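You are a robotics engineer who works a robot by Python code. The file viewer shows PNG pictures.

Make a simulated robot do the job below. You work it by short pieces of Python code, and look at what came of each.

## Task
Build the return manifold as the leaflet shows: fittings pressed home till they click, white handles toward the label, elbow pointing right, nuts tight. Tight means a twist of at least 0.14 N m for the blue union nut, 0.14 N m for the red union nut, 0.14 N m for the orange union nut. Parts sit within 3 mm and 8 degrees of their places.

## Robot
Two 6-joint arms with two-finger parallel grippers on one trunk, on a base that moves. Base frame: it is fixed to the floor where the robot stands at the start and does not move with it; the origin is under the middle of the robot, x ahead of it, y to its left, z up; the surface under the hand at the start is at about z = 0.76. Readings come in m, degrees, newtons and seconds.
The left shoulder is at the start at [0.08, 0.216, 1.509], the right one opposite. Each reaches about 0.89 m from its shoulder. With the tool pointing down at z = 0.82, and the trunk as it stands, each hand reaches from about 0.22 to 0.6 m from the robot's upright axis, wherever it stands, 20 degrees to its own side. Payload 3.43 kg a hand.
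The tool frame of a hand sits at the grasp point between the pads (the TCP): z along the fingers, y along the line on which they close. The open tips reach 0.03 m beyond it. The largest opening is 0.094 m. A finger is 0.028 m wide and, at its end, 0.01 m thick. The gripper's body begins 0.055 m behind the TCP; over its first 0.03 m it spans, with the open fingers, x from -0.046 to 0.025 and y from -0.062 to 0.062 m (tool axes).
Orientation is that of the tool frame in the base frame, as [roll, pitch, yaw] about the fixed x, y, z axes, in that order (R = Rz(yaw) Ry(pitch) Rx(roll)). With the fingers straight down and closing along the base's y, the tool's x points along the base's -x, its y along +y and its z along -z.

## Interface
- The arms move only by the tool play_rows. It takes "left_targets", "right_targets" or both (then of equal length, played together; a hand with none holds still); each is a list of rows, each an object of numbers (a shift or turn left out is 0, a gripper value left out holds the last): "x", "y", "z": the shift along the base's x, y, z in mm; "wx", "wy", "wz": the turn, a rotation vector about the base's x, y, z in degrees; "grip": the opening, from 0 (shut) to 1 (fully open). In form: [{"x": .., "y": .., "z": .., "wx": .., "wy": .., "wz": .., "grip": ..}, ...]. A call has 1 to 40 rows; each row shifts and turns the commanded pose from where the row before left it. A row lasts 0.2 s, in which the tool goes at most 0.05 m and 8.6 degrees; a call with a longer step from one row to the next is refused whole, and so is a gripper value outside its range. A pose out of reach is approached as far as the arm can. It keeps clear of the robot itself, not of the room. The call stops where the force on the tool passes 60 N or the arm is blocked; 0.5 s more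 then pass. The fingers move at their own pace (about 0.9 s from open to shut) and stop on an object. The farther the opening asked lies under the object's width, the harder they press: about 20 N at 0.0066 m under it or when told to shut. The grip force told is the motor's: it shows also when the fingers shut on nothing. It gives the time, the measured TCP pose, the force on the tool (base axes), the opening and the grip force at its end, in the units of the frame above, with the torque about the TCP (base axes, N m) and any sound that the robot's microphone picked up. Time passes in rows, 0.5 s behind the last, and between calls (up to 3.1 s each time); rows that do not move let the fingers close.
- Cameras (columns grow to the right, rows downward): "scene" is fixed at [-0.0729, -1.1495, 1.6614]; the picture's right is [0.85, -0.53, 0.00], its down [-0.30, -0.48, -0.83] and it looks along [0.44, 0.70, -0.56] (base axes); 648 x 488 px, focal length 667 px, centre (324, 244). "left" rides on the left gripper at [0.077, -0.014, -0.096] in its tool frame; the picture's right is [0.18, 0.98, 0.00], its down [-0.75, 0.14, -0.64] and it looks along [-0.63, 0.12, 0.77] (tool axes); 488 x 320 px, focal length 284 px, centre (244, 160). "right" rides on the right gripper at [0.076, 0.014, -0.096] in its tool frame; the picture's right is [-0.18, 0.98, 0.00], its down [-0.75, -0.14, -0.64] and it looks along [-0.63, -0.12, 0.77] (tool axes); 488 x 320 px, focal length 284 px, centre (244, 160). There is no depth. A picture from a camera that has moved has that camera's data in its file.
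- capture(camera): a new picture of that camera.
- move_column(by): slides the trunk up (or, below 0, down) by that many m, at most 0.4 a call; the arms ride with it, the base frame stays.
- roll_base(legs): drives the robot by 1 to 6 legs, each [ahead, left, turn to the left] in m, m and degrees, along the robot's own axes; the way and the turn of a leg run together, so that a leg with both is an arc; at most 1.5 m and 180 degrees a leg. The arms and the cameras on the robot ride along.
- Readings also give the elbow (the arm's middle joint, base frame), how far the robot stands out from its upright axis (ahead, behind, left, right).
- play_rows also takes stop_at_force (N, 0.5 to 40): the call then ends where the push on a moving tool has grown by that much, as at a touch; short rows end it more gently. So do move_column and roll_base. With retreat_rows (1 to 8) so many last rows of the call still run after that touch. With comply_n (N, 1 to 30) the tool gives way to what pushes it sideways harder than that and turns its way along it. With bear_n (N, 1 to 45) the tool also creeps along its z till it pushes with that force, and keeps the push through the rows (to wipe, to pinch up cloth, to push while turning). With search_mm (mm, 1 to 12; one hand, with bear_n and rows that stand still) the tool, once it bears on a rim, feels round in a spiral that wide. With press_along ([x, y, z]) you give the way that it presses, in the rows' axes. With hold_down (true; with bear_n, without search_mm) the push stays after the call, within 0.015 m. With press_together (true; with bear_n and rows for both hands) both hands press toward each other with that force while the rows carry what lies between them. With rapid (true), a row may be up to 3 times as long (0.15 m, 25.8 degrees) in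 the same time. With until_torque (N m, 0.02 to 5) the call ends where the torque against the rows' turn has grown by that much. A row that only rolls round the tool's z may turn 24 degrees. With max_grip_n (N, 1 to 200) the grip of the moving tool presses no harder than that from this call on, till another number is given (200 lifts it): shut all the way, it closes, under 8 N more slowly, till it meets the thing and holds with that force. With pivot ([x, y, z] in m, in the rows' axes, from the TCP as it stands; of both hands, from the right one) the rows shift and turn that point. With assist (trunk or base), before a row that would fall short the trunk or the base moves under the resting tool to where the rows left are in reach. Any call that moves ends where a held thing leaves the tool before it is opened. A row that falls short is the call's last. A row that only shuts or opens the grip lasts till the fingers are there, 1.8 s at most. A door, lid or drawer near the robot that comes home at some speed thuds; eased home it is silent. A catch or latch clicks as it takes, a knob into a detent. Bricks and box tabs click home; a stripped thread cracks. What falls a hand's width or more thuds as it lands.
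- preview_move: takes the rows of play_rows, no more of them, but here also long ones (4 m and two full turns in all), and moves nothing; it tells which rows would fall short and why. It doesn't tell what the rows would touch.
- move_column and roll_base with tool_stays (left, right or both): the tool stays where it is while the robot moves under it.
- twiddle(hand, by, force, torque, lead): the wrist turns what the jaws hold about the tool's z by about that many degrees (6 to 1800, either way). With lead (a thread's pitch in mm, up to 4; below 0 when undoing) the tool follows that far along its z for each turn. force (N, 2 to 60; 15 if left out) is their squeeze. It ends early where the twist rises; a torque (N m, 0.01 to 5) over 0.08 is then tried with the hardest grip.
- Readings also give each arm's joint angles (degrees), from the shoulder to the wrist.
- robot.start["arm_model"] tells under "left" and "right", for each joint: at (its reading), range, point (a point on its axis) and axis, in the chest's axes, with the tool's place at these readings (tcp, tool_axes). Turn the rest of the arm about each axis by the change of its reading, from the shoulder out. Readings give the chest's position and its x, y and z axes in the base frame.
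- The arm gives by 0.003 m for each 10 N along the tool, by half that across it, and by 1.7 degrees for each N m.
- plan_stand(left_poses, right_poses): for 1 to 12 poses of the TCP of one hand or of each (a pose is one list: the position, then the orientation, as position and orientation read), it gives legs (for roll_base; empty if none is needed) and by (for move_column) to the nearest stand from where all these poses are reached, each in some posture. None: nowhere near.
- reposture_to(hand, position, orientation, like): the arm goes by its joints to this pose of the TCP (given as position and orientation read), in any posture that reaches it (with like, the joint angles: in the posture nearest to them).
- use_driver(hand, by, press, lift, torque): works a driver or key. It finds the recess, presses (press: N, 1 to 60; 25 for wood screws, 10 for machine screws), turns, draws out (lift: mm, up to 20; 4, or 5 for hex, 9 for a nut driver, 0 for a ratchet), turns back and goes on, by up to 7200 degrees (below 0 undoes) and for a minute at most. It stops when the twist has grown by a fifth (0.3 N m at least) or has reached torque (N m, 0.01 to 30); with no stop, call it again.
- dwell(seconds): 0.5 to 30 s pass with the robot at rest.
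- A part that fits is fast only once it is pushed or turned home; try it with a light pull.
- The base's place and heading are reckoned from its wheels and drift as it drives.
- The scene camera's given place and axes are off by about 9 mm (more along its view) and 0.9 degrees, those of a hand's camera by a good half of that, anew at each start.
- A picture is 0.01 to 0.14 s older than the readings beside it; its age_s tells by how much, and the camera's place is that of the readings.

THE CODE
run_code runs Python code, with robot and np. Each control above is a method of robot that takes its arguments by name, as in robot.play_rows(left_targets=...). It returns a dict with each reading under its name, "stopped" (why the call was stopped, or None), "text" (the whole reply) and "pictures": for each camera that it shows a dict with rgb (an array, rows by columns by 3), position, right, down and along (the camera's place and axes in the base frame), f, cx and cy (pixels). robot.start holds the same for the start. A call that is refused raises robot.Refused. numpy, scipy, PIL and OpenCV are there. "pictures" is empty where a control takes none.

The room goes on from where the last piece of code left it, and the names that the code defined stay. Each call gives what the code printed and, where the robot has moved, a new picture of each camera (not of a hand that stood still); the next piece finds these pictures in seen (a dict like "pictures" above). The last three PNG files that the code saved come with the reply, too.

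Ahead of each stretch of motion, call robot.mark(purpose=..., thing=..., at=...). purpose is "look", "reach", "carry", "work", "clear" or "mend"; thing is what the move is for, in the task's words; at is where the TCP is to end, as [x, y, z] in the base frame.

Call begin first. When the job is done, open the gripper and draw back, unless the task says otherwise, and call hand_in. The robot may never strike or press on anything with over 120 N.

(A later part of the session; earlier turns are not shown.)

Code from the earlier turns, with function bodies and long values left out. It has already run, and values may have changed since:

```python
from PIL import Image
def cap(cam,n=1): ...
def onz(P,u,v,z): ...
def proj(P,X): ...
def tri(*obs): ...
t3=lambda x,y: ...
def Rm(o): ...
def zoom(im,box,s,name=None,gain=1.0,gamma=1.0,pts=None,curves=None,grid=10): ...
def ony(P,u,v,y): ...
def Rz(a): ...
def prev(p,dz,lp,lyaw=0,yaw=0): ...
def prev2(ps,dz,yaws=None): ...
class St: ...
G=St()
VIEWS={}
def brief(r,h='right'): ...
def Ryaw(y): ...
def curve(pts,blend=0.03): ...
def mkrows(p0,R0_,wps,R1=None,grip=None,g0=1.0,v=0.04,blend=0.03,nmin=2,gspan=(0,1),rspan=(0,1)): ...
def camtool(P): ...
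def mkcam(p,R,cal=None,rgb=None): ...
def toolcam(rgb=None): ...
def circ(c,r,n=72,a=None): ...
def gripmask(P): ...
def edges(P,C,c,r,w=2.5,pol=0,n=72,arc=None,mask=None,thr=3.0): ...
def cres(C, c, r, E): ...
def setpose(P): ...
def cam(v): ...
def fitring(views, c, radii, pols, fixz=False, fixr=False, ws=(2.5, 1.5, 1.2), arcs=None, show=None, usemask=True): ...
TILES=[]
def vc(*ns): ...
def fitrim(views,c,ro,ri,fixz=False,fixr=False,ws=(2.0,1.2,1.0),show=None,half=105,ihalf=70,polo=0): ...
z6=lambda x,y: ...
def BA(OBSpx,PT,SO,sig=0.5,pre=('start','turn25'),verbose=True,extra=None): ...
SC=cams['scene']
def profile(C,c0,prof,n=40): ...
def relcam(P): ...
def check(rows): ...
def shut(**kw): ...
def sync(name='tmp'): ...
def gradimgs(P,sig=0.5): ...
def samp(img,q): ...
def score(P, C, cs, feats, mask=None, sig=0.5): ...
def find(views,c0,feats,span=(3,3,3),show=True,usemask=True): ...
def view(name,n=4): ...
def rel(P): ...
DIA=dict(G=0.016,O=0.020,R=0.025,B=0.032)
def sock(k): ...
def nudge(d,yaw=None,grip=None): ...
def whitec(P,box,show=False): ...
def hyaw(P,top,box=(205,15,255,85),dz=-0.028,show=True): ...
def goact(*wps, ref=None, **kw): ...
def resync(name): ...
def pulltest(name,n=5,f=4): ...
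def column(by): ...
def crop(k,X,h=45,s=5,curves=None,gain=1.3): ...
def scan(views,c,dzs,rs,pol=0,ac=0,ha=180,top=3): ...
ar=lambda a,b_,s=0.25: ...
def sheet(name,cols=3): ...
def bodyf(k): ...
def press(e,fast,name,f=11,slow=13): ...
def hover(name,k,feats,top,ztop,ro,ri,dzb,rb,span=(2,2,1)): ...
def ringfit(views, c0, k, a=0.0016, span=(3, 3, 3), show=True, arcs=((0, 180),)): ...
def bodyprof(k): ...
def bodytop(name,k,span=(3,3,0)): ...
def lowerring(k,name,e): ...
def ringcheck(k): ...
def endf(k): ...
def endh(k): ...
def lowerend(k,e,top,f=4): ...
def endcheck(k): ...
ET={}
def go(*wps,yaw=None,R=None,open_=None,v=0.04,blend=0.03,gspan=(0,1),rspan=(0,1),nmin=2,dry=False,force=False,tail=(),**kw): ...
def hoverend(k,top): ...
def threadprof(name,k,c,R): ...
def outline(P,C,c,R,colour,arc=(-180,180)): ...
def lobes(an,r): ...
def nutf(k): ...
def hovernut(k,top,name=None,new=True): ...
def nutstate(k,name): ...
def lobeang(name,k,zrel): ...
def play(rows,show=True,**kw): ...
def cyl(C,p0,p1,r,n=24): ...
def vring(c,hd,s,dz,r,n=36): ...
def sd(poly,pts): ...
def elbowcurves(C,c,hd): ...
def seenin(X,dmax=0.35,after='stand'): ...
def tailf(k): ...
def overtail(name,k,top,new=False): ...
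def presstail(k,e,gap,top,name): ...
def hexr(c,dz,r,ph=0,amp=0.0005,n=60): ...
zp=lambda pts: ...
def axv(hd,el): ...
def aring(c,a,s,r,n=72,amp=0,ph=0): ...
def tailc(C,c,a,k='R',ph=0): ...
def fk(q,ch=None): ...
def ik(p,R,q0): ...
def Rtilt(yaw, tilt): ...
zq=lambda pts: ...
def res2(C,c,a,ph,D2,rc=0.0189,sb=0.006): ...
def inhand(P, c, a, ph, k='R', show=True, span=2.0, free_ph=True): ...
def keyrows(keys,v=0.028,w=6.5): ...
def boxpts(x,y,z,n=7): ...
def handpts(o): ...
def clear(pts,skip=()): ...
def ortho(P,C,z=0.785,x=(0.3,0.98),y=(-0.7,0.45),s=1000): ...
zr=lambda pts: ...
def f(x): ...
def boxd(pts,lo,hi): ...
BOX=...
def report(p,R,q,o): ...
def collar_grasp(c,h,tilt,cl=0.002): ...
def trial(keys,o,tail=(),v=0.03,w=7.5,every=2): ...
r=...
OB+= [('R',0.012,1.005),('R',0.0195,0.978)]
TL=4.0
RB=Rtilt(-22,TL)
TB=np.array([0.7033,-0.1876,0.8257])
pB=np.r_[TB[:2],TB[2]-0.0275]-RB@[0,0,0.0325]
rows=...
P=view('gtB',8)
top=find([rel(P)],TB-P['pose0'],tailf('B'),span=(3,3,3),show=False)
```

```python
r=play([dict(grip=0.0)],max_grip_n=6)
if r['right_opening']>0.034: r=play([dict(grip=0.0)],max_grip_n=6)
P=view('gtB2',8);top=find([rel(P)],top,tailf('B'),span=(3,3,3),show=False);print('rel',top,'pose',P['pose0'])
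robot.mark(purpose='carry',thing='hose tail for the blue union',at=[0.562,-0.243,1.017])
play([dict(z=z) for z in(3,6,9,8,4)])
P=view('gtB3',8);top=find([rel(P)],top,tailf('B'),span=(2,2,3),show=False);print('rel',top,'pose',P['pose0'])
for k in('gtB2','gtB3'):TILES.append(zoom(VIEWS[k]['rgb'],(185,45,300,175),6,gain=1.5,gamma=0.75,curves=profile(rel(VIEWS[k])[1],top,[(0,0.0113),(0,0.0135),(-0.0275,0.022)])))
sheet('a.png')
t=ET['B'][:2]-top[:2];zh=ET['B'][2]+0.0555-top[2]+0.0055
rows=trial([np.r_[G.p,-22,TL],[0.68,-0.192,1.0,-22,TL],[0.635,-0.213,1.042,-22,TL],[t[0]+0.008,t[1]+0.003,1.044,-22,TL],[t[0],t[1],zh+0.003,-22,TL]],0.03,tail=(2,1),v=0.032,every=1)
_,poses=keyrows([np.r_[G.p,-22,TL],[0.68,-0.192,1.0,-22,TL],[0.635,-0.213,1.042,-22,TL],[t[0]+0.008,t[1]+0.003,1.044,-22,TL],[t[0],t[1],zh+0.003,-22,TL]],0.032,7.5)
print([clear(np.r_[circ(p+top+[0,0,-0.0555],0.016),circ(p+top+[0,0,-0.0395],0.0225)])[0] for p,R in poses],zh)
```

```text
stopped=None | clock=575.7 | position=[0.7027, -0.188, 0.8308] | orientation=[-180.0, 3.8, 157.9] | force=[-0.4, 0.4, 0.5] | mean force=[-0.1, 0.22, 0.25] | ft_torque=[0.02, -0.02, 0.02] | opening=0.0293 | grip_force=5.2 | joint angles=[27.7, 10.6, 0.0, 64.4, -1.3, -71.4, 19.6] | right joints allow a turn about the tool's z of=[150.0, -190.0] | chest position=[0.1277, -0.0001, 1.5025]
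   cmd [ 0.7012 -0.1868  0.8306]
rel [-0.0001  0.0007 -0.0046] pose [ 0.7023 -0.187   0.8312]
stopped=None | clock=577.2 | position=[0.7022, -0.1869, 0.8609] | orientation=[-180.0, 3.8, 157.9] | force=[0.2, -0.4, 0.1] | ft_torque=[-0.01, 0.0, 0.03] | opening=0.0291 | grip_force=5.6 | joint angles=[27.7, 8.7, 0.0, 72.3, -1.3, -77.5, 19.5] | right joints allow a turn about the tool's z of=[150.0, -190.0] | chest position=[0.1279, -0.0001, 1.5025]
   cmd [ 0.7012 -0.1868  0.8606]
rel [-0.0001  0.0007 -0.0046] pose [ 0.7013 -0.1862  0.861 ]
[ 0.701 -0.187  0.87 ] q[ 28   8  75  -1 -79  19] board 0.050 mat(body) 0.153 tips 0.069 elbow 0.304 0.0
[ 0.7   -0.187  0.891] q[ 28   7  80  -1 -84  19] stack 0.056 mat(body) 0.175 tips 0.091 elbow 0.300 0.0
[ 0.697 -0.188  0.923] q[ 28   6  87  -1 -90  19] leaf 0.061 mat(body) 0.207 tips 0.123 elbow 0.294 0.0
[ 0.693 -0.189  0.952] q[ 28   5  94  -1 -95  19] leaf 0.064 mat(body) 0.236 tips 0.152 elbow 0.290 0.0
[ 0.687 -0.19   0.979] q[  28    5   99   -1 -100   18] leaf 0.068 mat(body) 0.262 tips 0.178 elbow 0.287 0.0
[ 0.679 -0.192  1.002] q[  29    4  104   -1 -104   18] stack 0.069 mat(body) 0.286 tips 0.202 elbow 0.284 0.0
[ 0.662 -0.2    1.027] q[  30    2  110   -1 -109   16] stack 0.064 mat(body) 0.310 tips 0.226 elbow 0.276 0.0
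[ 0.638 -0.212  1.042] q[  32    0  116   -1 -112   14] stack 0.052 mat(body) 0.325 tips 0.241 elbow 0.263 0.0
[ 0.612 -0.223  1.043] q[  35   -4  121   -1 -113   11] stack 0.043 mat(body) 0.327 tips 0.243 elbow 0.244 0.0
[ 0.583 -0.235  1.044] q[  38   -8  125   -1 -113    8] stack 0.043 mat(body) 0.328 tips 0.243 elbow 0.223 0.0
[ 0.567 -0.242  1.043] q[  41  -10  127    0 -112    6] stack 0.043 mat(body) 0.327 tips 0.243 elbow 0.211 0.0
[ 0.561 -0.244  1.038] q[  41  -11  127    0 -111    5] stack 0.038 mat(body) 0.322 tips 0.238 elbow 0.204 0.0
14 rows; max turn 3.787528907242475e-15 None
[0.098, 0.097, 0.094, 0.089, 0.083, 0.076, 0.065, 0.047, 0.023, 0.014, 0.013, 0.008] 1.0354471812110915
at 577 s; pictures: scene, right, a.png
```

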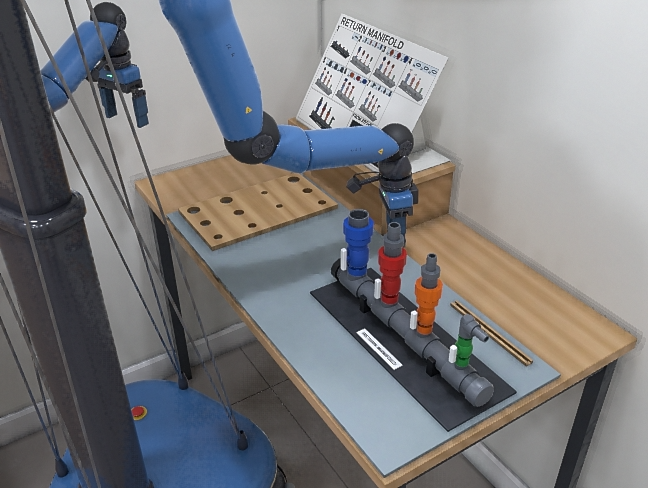

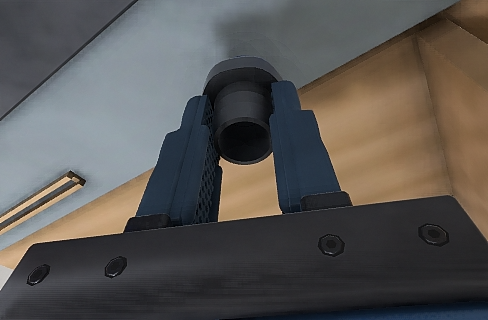

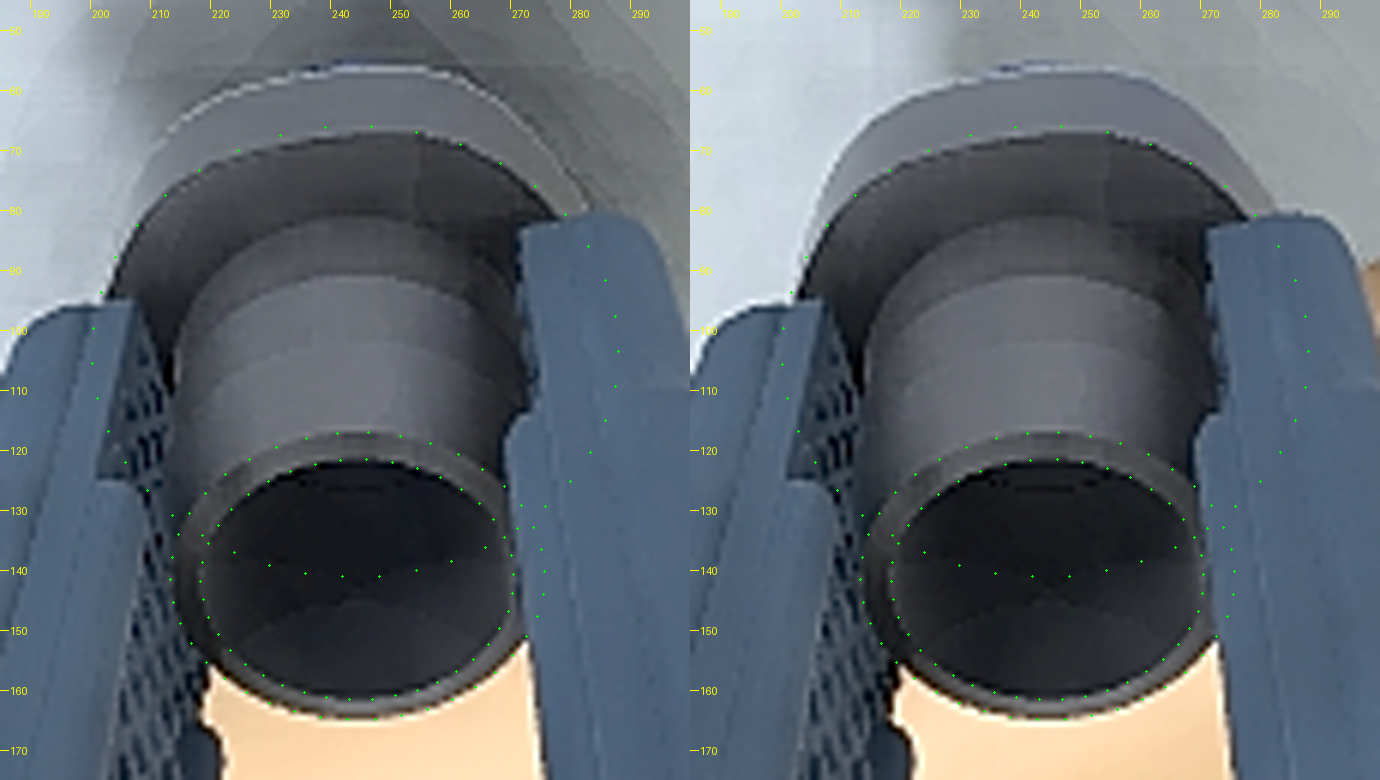

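```python
play(rows)
P=view('overtB',8);top=find([rel(P)],top,tailf('B'),span=(2,2,4),show=False);print('rel',top,'pose',P['pose0'],'gap',top[2]+P['pose0'][2]-0.0555-ET['B'][2])
X,e=overtail('overtB','B',top);TILES.clear();C=cam('overtB')
TILES.append(zoom(P['rgb'],(190,10,300,105),8,gain=1.6,gamma=0.7,curves=profile(C,X,[(0,0.02),(0,0.0177),(-0.0195,0.0204)])+profile(rel(P)[1],top,[(-0.0555,0.0159)])))
TILES.append(zoom(P['rgb'],(185,45,300,175),6,gain=1.5,gamma=0.75,curves=profile(rel(P)[1],top,[(0,0.0113),(0,0.0135),(-0.0275,0.022)])));sheet('a.png')
```

```text
stopped=None | clock=580.5 | position=[0.5609, -0.244, 1.0357] | orientation=[-180.0, 3.8, 157.9] | force=[-0.5, 0.0, -0.4] | ft_torque=[0.0, -0.04, 0.02] | opening=0.0291 | grip_force=5.6 | joint angles=[41.5, -11.2, 0.0, 125.9, -0.4, -110.9, 5.3] | right joints allow a turn about the tool's z of=[160.0, -170.0] | chest position=[0.1276, -0.0001, 1.5025]
   cmd [ 0.5613 -0.2441  1.0354]
rel [-0.0001  0.0007 -0.0046] pose [ 0.5608 -0.2437  1.0358] gap 0.005851724367873956
end [ 0.561  -0.2423  0.9698] err [0.0003 0.0008] by axis [ 0.0005 -0.0003] lag [-0.0005  0.0003  0.0004]
at 580 s; pictures: scene, right, a.png
```

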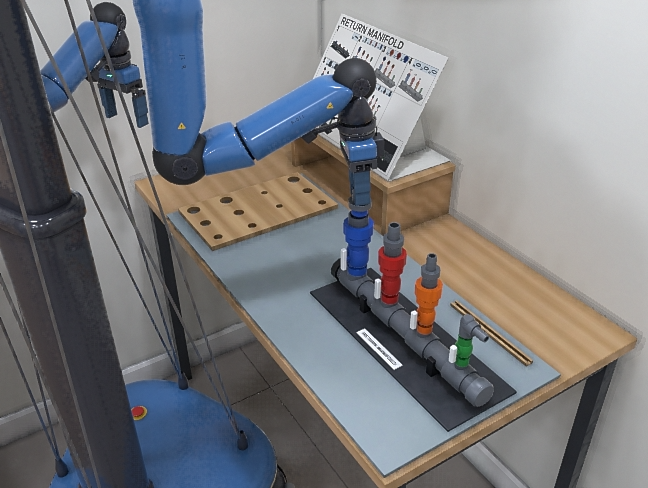

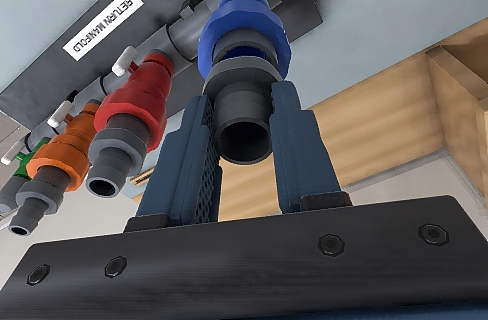

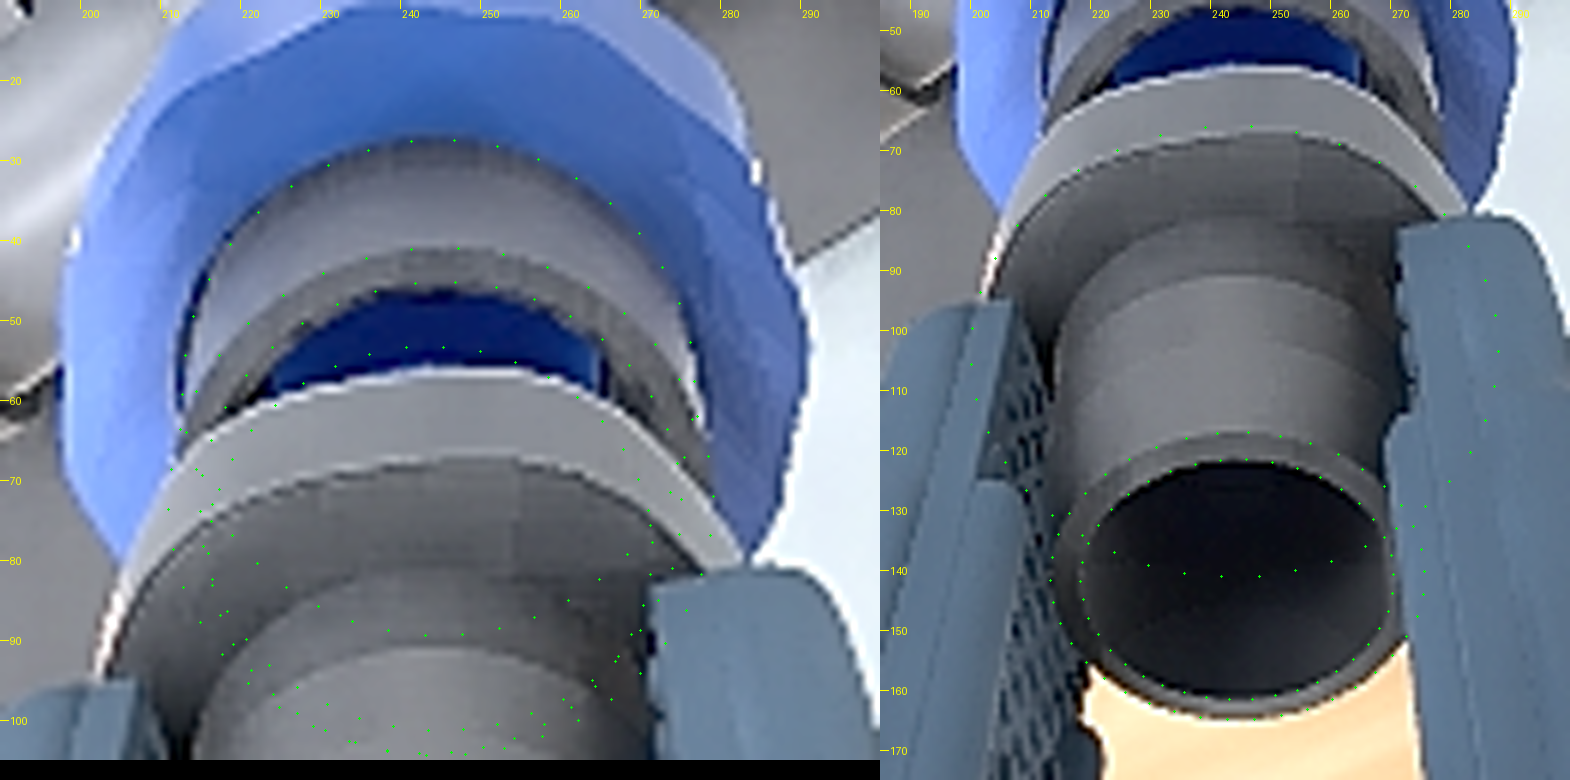

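```python
robot.mark(purpose='work',thing='hose tail for the blue union',at=[0.561,-0.243,1.016])
r=play([dict(x=0.0,y=0.8,z=-2.0)]+[dict(z=-2.0)]*6,stop_at_force=4)
if r['stopped']:
    P=resync('intB0');print('early stop',P['pose0']);TILES.append(zoom(P['rgb'],(185,15,300,175),6,gain=1.6,gamma=0.7))
else:
    r=play([dict(z=-1.0)]*20,stop_at_force=13,max_grip_n=12);P=resync('intB')
    t=find([rel(P)],top,tailf('B'),span=(2,2,4),show=False);print('rel',t,'top over end',round((t[2]+P['pose0'][2]-ET['B'][2])*1000,1))
    TILES.append(zoom(P['rgb'],(185,15,300,175),6,gain=1.6,gamma=0.7))
    if r.get('heard') and 'snap' in r['heard'] and r['stopped']:
        ok=pulltest('pulltB',n=7,f=5);TILES.append(zoom(VIEWS['pulltB']['rgb'],(185,15,300,175),6,gain=1.6,gamma=0.7))
sheet('a.png')
```

```text
stopped=None | clock=582.2 | position=[0.5612, -0.2438, 1.0213] | orientation=[-180.0, 3.8, 157.9] | force=[-0.3, -0.3, 0.0] | ft_torque=[0.0, 0.06, -0.01] | opening=0.0287 | grip_force=5.5 | joint angles=[41.4, -11.8, 0.0, 123.8, -0.4, -108.3, 5.4] | right joints allow a turn about the tool's z of=[160.0, -170.0] | chest position=[0.1277, -0.0002, 1.5025]
   cmd [ 0.5613 -0.2433  1.0214]
stopped=stopped in row 13 (right hand): the force on the tool changed by as much as was asked; the commanded pose now lies on the row's line, as far along as the tool got | clock=585.3 | position=[0.5608, -0.2444, 1.0151] | orientation=[180.0, 3.7, 158.2] | force=[-0.1, 0.2, -0.3] | ft_torque=[-0.02, 0.06, 0.07] | opening=0.0283 | grip_force=11.3 | joint angles=[41.3, -12.2, 0.0, 123.0, -0.4, -107.1, 5.3] | right joints allow a turn about the tool's z of=[160.0, -170.0] | chest position=[0.1258, 0.0001, 1.5033] | heard=snap | stopped in row 13 (right hand)=the force on the tool changed by as much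 as was asked; the commanded pose now lies on the row's line, as far along as the tool got
   cmd [ 0.5613 -0.2433  1.0014]
rel [-0.0009  0.0011 -0.0023] top over end 43.3
pull: stopped in row 4 (ri rose 0.0 [-2.5, 1.1, 1.1] None HOLDS
at 587 s; pictures: scene, right, a.png
```

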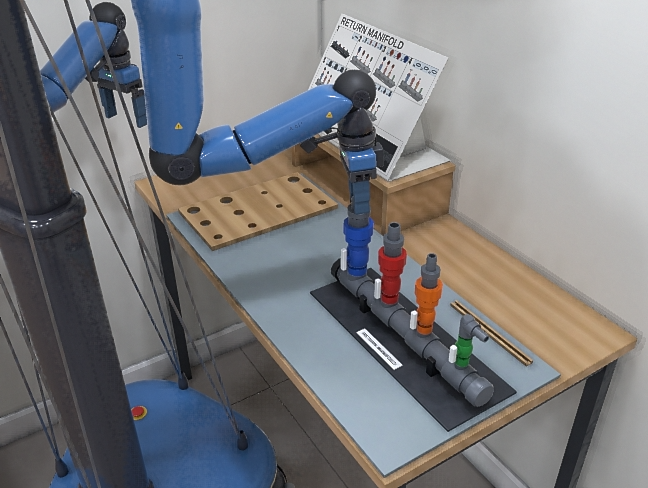

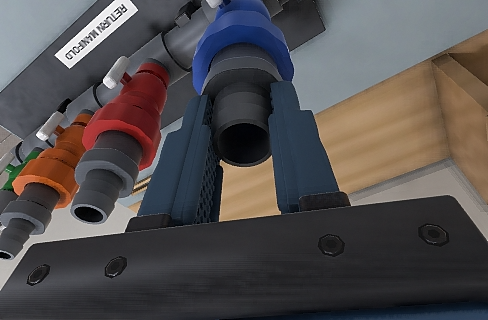

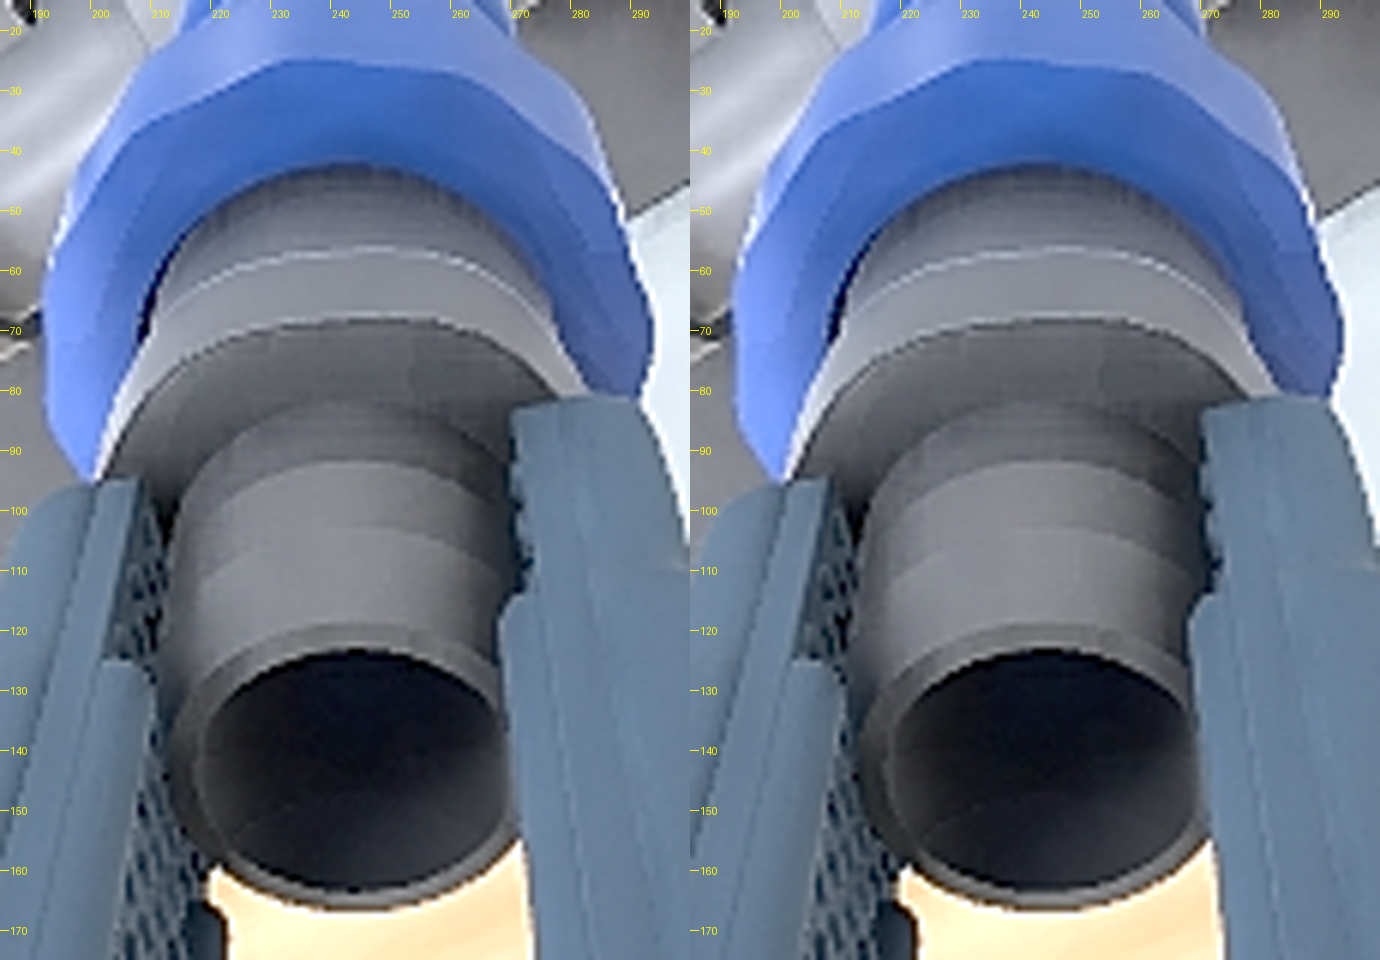

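```python
G.p[2]=VIEWS['pulltB']['pose0'][2]
robot.mark(purpose='clear',thing='return manifold',at=[0.58,0.03,1.02])
play([dict(grip=0.06/0.094)],max_grip_n=200);view('reltB')
OB+=[('B',0.016,1.013),('B',0.023,0.985)]
rows=trial([np.r_[G.p,-22,TL],[0.592,-0.255,1.04,-22,TL],[0.635,-0.225,1.04,-28,TL],[0.635,-0.12,1.035,-45,3],[0.58,0.03,1.02,-70,0]],0.06,v=0.04,every=1)
assert check(rows) is None
rows[7]['grip']=1.0
play(rows)
P=view('final',8);Image.fromarray(P['rgb']).resize((1220,800),Image.BICUBIC).save('b.png')
SF=cap('scene',16);zoom(SF['rgb'],(300,180,530,430),6,'a.png',gain=1.2,gamma=0.85,grid=20);
```

```text
stopped=None | clock=587.5 | position=[0.5634, -0.2452, 1.0147] | orientation=[-179.9, 3.6, 158.0] | force=[-1.0, -0.4, 1.2] | mean force=[-0.93, 0.62, 0.25] | ft_torque=[0.0, 0.02, 0.0] | opening=0.0601 | grip_force=0.0 | joint angles=[41.4, -11.9, 0.0, 122.7, -0.4, -107.2, 5.3] | right joints allow a turn about the tool's z of=[160.0, -170.0] | chest position=[0.1267, -0.0012, 1.5034]
   cmd [ 0.5613 -0.2433  1.0154]
[ 0.568 -0.249  1.024] q[  42  -11  123    0 -109    5] stack 0.009 mat(body) 0.307 tips 0.223 elbow 0.208 0.0
[ 0.585 -0.255  1.039] q[  42   -7  123    0 -112    5] stack 0.016 mat(body) 0.322 tips 0.238 elbow 0.228 0.0
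[ 0.621 -0.243  1.04 ] q[  38   -2  118   -1 -112   11] stack 0.027 mat(body) 0.324 tips 0.240 elbow 0.255 0.0
[ 0.635 -0.215  1.04 ] q[  33   -1  116   -2 -112   21] stack 0.024 mat(body) 0.324 tips 0.239 elbow 0.262 0.0
[ 0.635 -0.179  1.038] q[  26   -1  116   -2 -112   33] stack 0.030 mat(body) 0.322 tips 0.238 elbow 0.258 0.0
[ 0.635 -0.139  1.036] q[  19    0  115   -3 -113   46] stack 0.058 mat(body) 0.320 tips 0.236 elbow 0.257 0.0
[ 0.634 -0.103  1.034] q[  14    0  114   -3 -113   58] leaf 0.053 mat(body) 0.318 tips 0.234 elbow 0.258 0.0
[ 0.627 -0.068  1.031] q[   8    1  113   -2 -113   70] leaf 0.057 mat(body) 0.316 tips 0.231 elbow 0.257 0.0
[ 0.614 -0.033  1.028] q[   2    1  112   -2 -113   81] leaf 0.070 mat(body) 0.312 tips 0.228 elbow 0.253 0.0
[0.597 0.    1.024] q[  -4    1  112   -1 -113   93] leaf 0.087 mat(body) 0.309 tips 0.224 elbow 0.249 0.0
[0.585 0.021 1.021] q[  -7    1  111    0 -112  101] leaf 0.100 mat(body) 0.307 tips 0.222 elbow 0.246 0.0
[0.58 0.03 1.02] q[  -9    0  111    0 -112  104] leaf 0.106 mat(body) 0.305 tips 0.221 elbow 0.245 0.0
12 rows; max turn 6.2907583720397415 None
stopped=None | clock=590.3 | position=[0.5803, 0.0303, 1.0174] | orientation=[179.9, 0.0, 110.0] | force=[0.2, 0.9, 0.4] | ft_torque=[0.0, 0.0, 0.02] | opening=0.0941 | grip_force=0.0 | joint angles=[-8.7, 0.3, 0.0, 111.1, 0.0, -111.4, 103.4] | right joints allow a turn about the tool's z of=[60.0, -270.0] | chest position=[0.1266, -0.0011, 1.5034]
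   cmd [0.58 0.03 1.02]
at 590 s; pictures: scene, right, b.png, a.png
```

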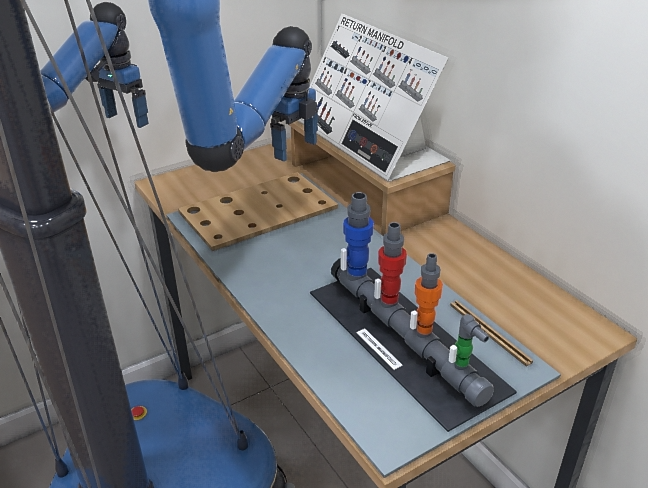

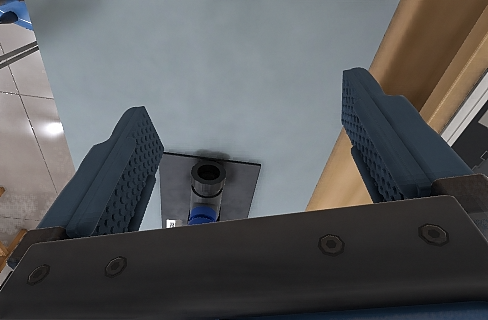

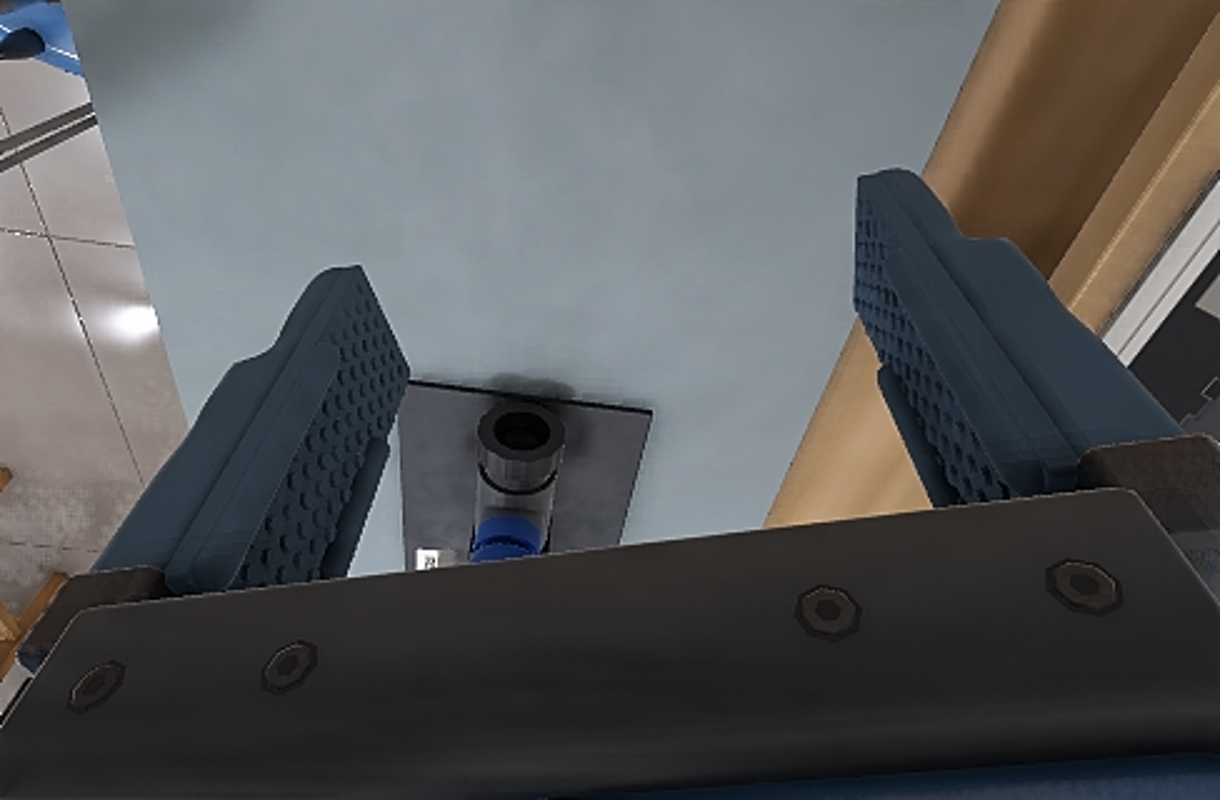

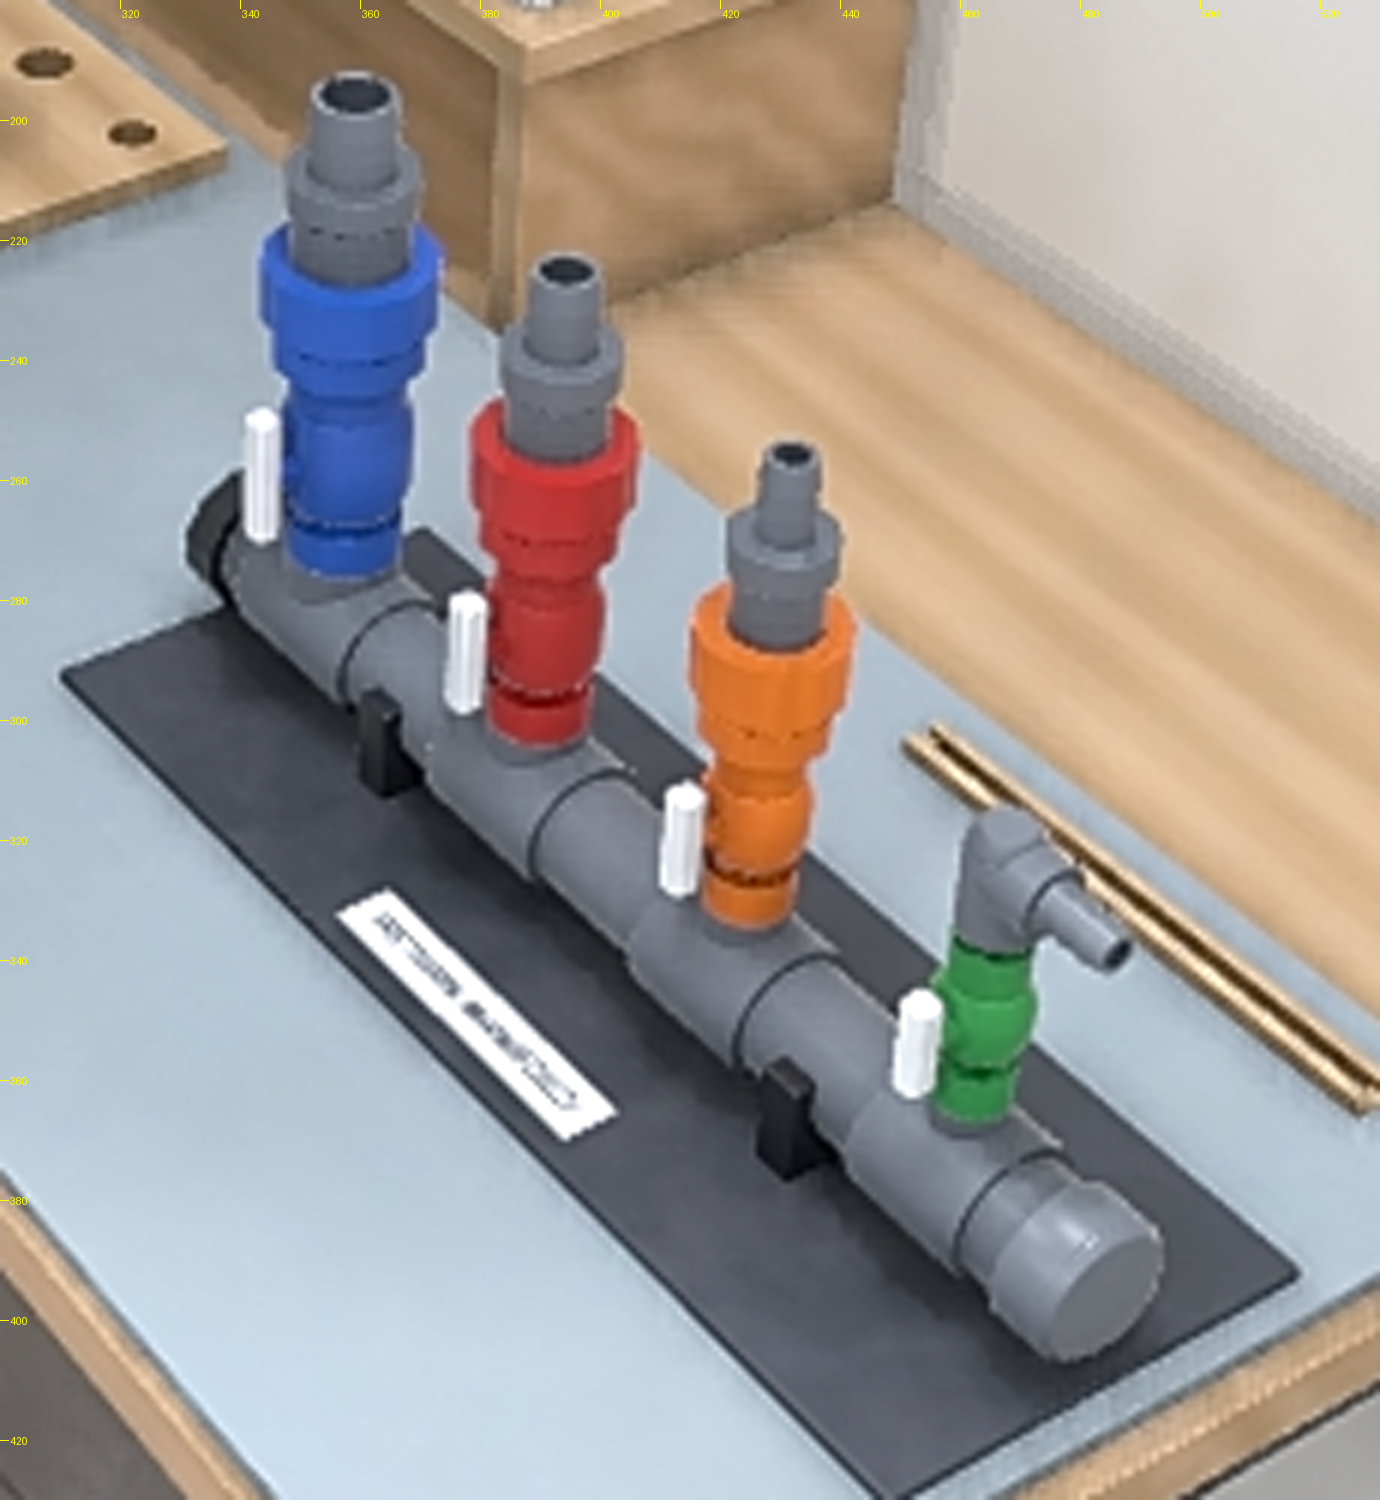

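```python
def lobephase(name,k):
    P=VIEWS[name];C=cam(name);R=DIA[k]/2+0.0139;c=find([(P,C)],ET[k]+[0,0,-0.0195],[(0,DIA[k]/2+0.0044,0,180,80),(0,R,0,180,80)],span=(2,2,0),usemask=False,show=False)
    d=c-C['position'];a=np.arctan2(-d[1],-d[0])+np.radians(np.arange(-75,75.1,1.));gx,gy=gradimgs(P,0.6);best=[]
    for ph in np.arange(0,30,0.5):
        sc=-1
        for dr in(-0.0008,-0.0005,-0.0002,0.0001):
            r_=R+dr+0.0004*np.cos(12*(a-np.radians(ph)));q=proj(C,c+np.stack([r_*np.cos(a),r_*np.sin(a),0*a],1));sc=max(sc,np.sqrt(np.linalg.norm(samp(gx,q),axis=1)**2+np.linalg.norm(samp(gy,q),axis=1)**2).sum())
        best.append(sc)
    return np.argmax(best)*0.5
for k,ns in(('B',['tw2B','chkB','lostR','pulltB','reltB']),('R',['tw1R','overtR','pulltR','reltR']),('O',['tw1O','overtO','pulltO','reltO'])):print(k,[(n_,lobephase(n_,k)) for n_ in ns])
cur=[proj(SC,circ(ET[k]+[0,0,0.0418],DIA[k]/2-0.0023,24)) for k in'BRO']+elbowcurves(SC,np.array([0.5618,-0.558,0.935]),np.radians(-89.7))[1:5]
TILES.append(zoom(SF['rgb'],(335,180,505,350),6,gain=1.3,gamma=0.85,grid=20,curves=cur));TILES.append(zoom(SF['rgb'],(290,10,455,185),5,gain=1.1,grid=0));sheet('a.png')
S0=robot.start['pictures']['scene']['rgb'];Image.fromarray(np.concatenate([S0,SF['rgb']],1)).resize((1944,732),Image.BICUBIC).save('b.png')
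```

```text
B [('tw2B', np.float64(7.5)), ('chkB', np.float64(29.5)), ('lostR', np.float64(6.5)), ('pulltB', np.float64(5.0)), ('reltB', np.float64(6.5))]
R [('tw1R', np.float64(11.5)), ('overtR', np.float64(9.5)), ('pulltR', np.float64(13.0)), ('reltR', np.float64(10.0))]
O [('tw1O', np.float64(25.0)), ('overtO', np.float64(23.5)), ('pulltO', np.float64(27.5)), ('reltO', np.float64(24.0))]
at 590 s; pictures: a.png, b.png
```

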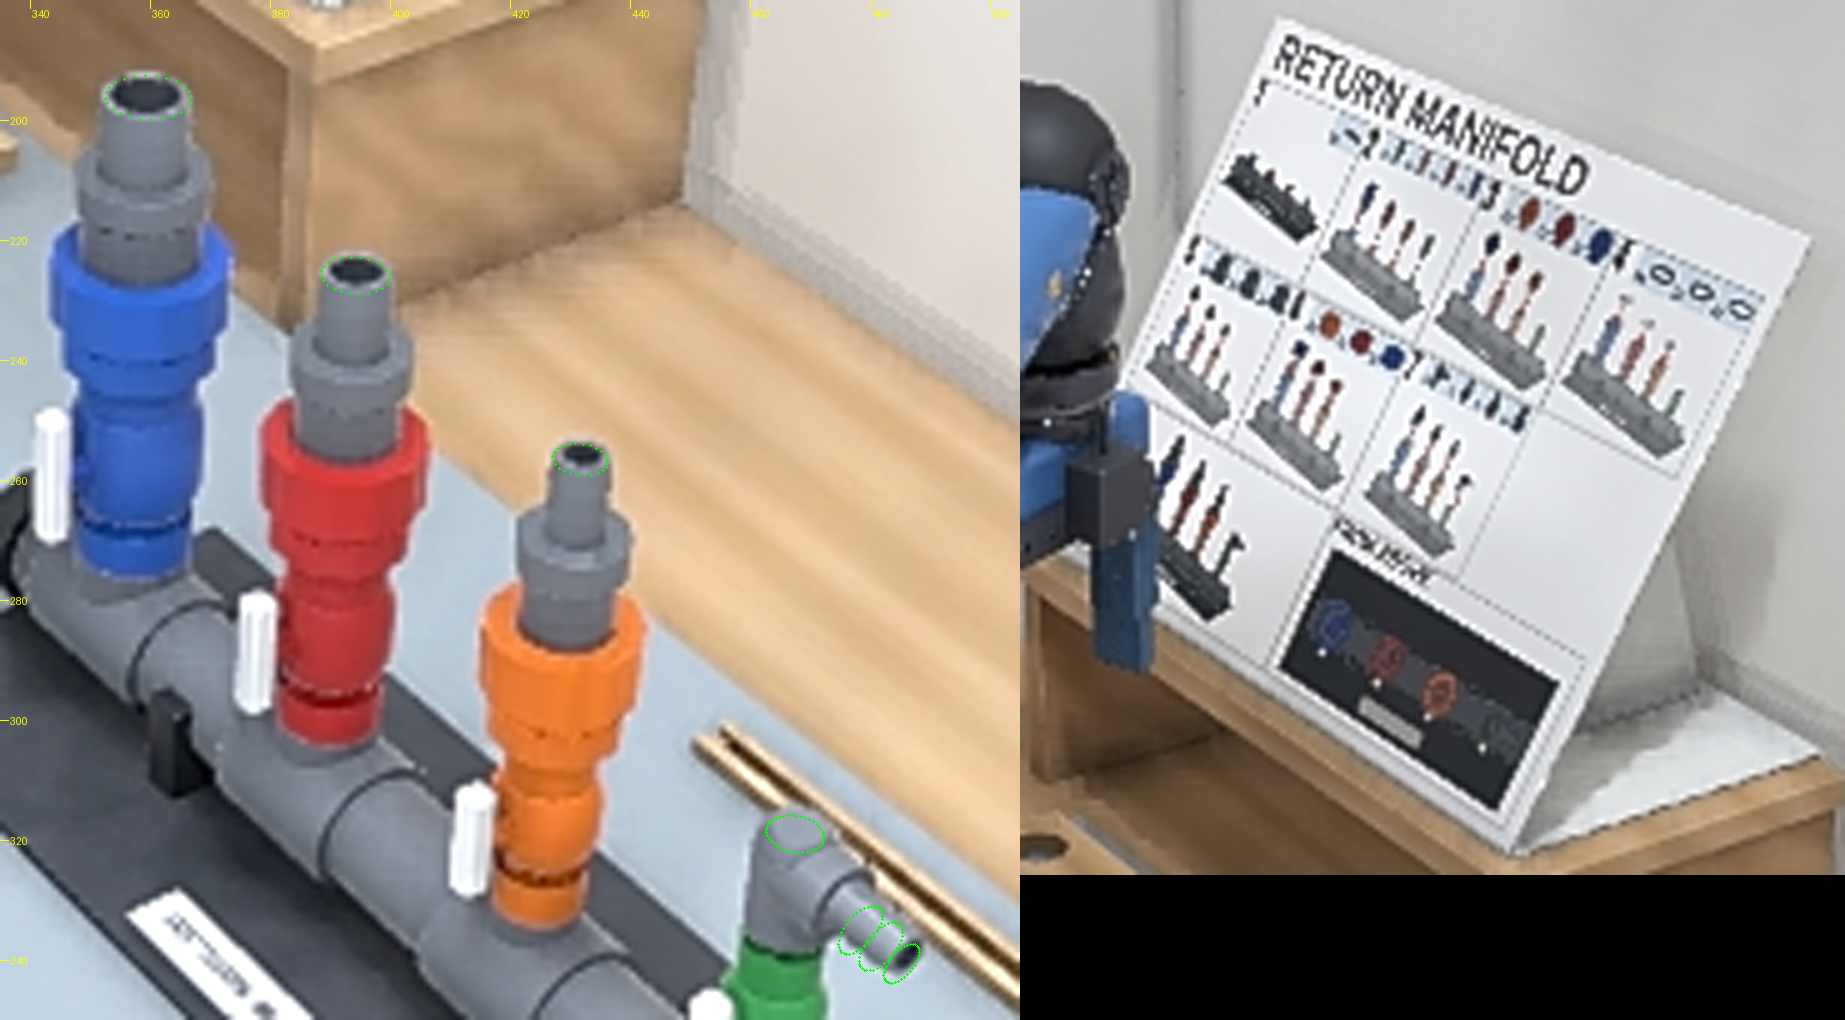

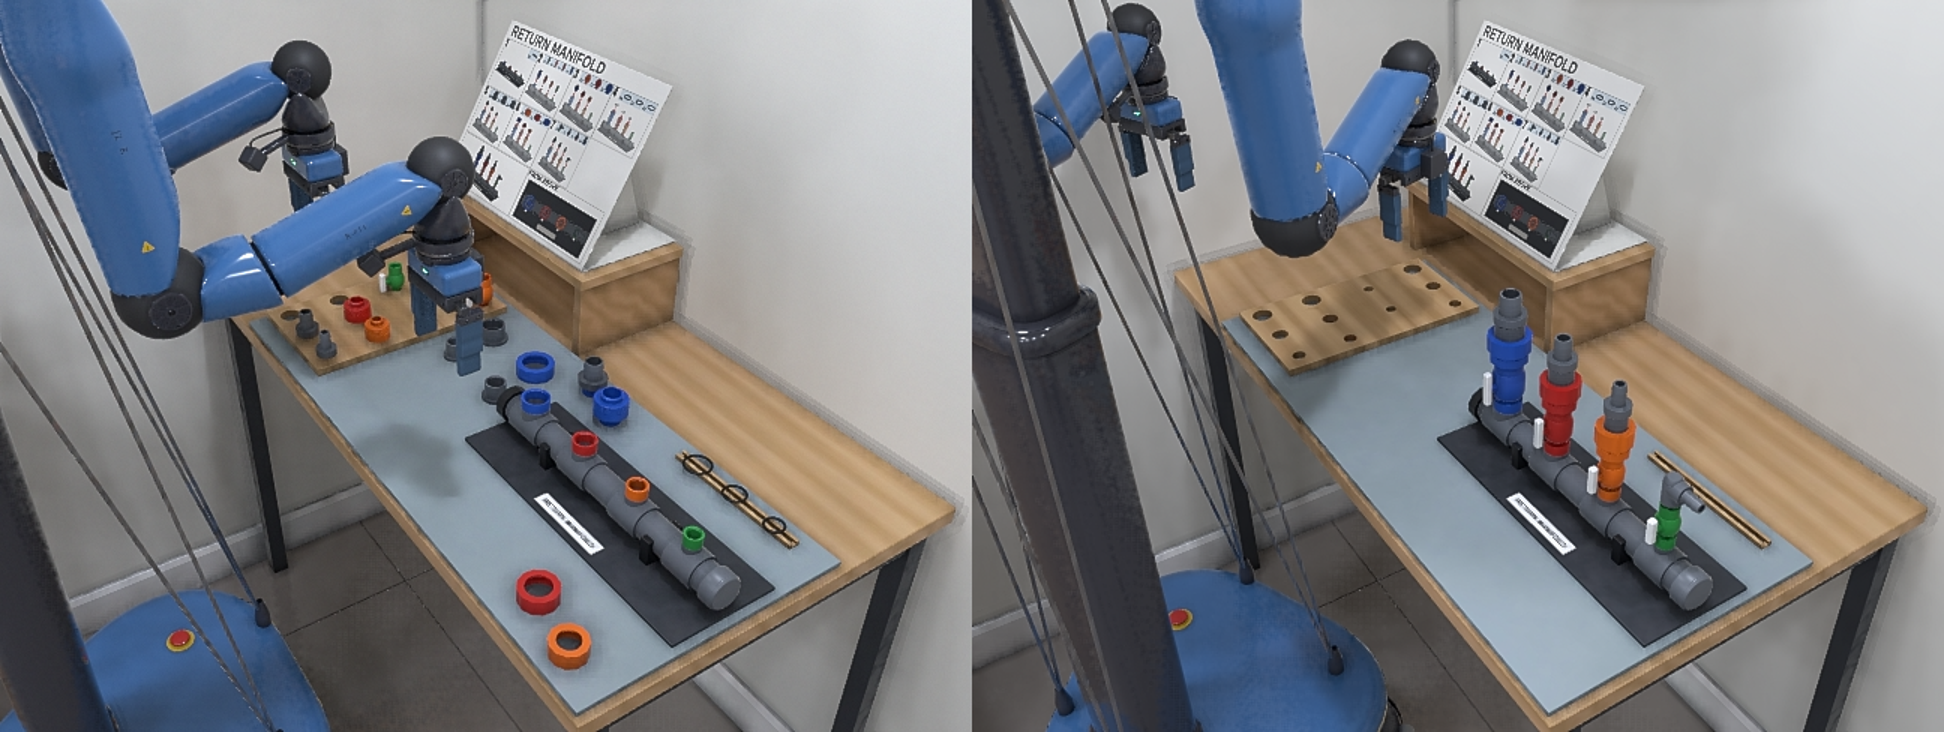

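Request:
hand_in()

```text
Handed in.
```

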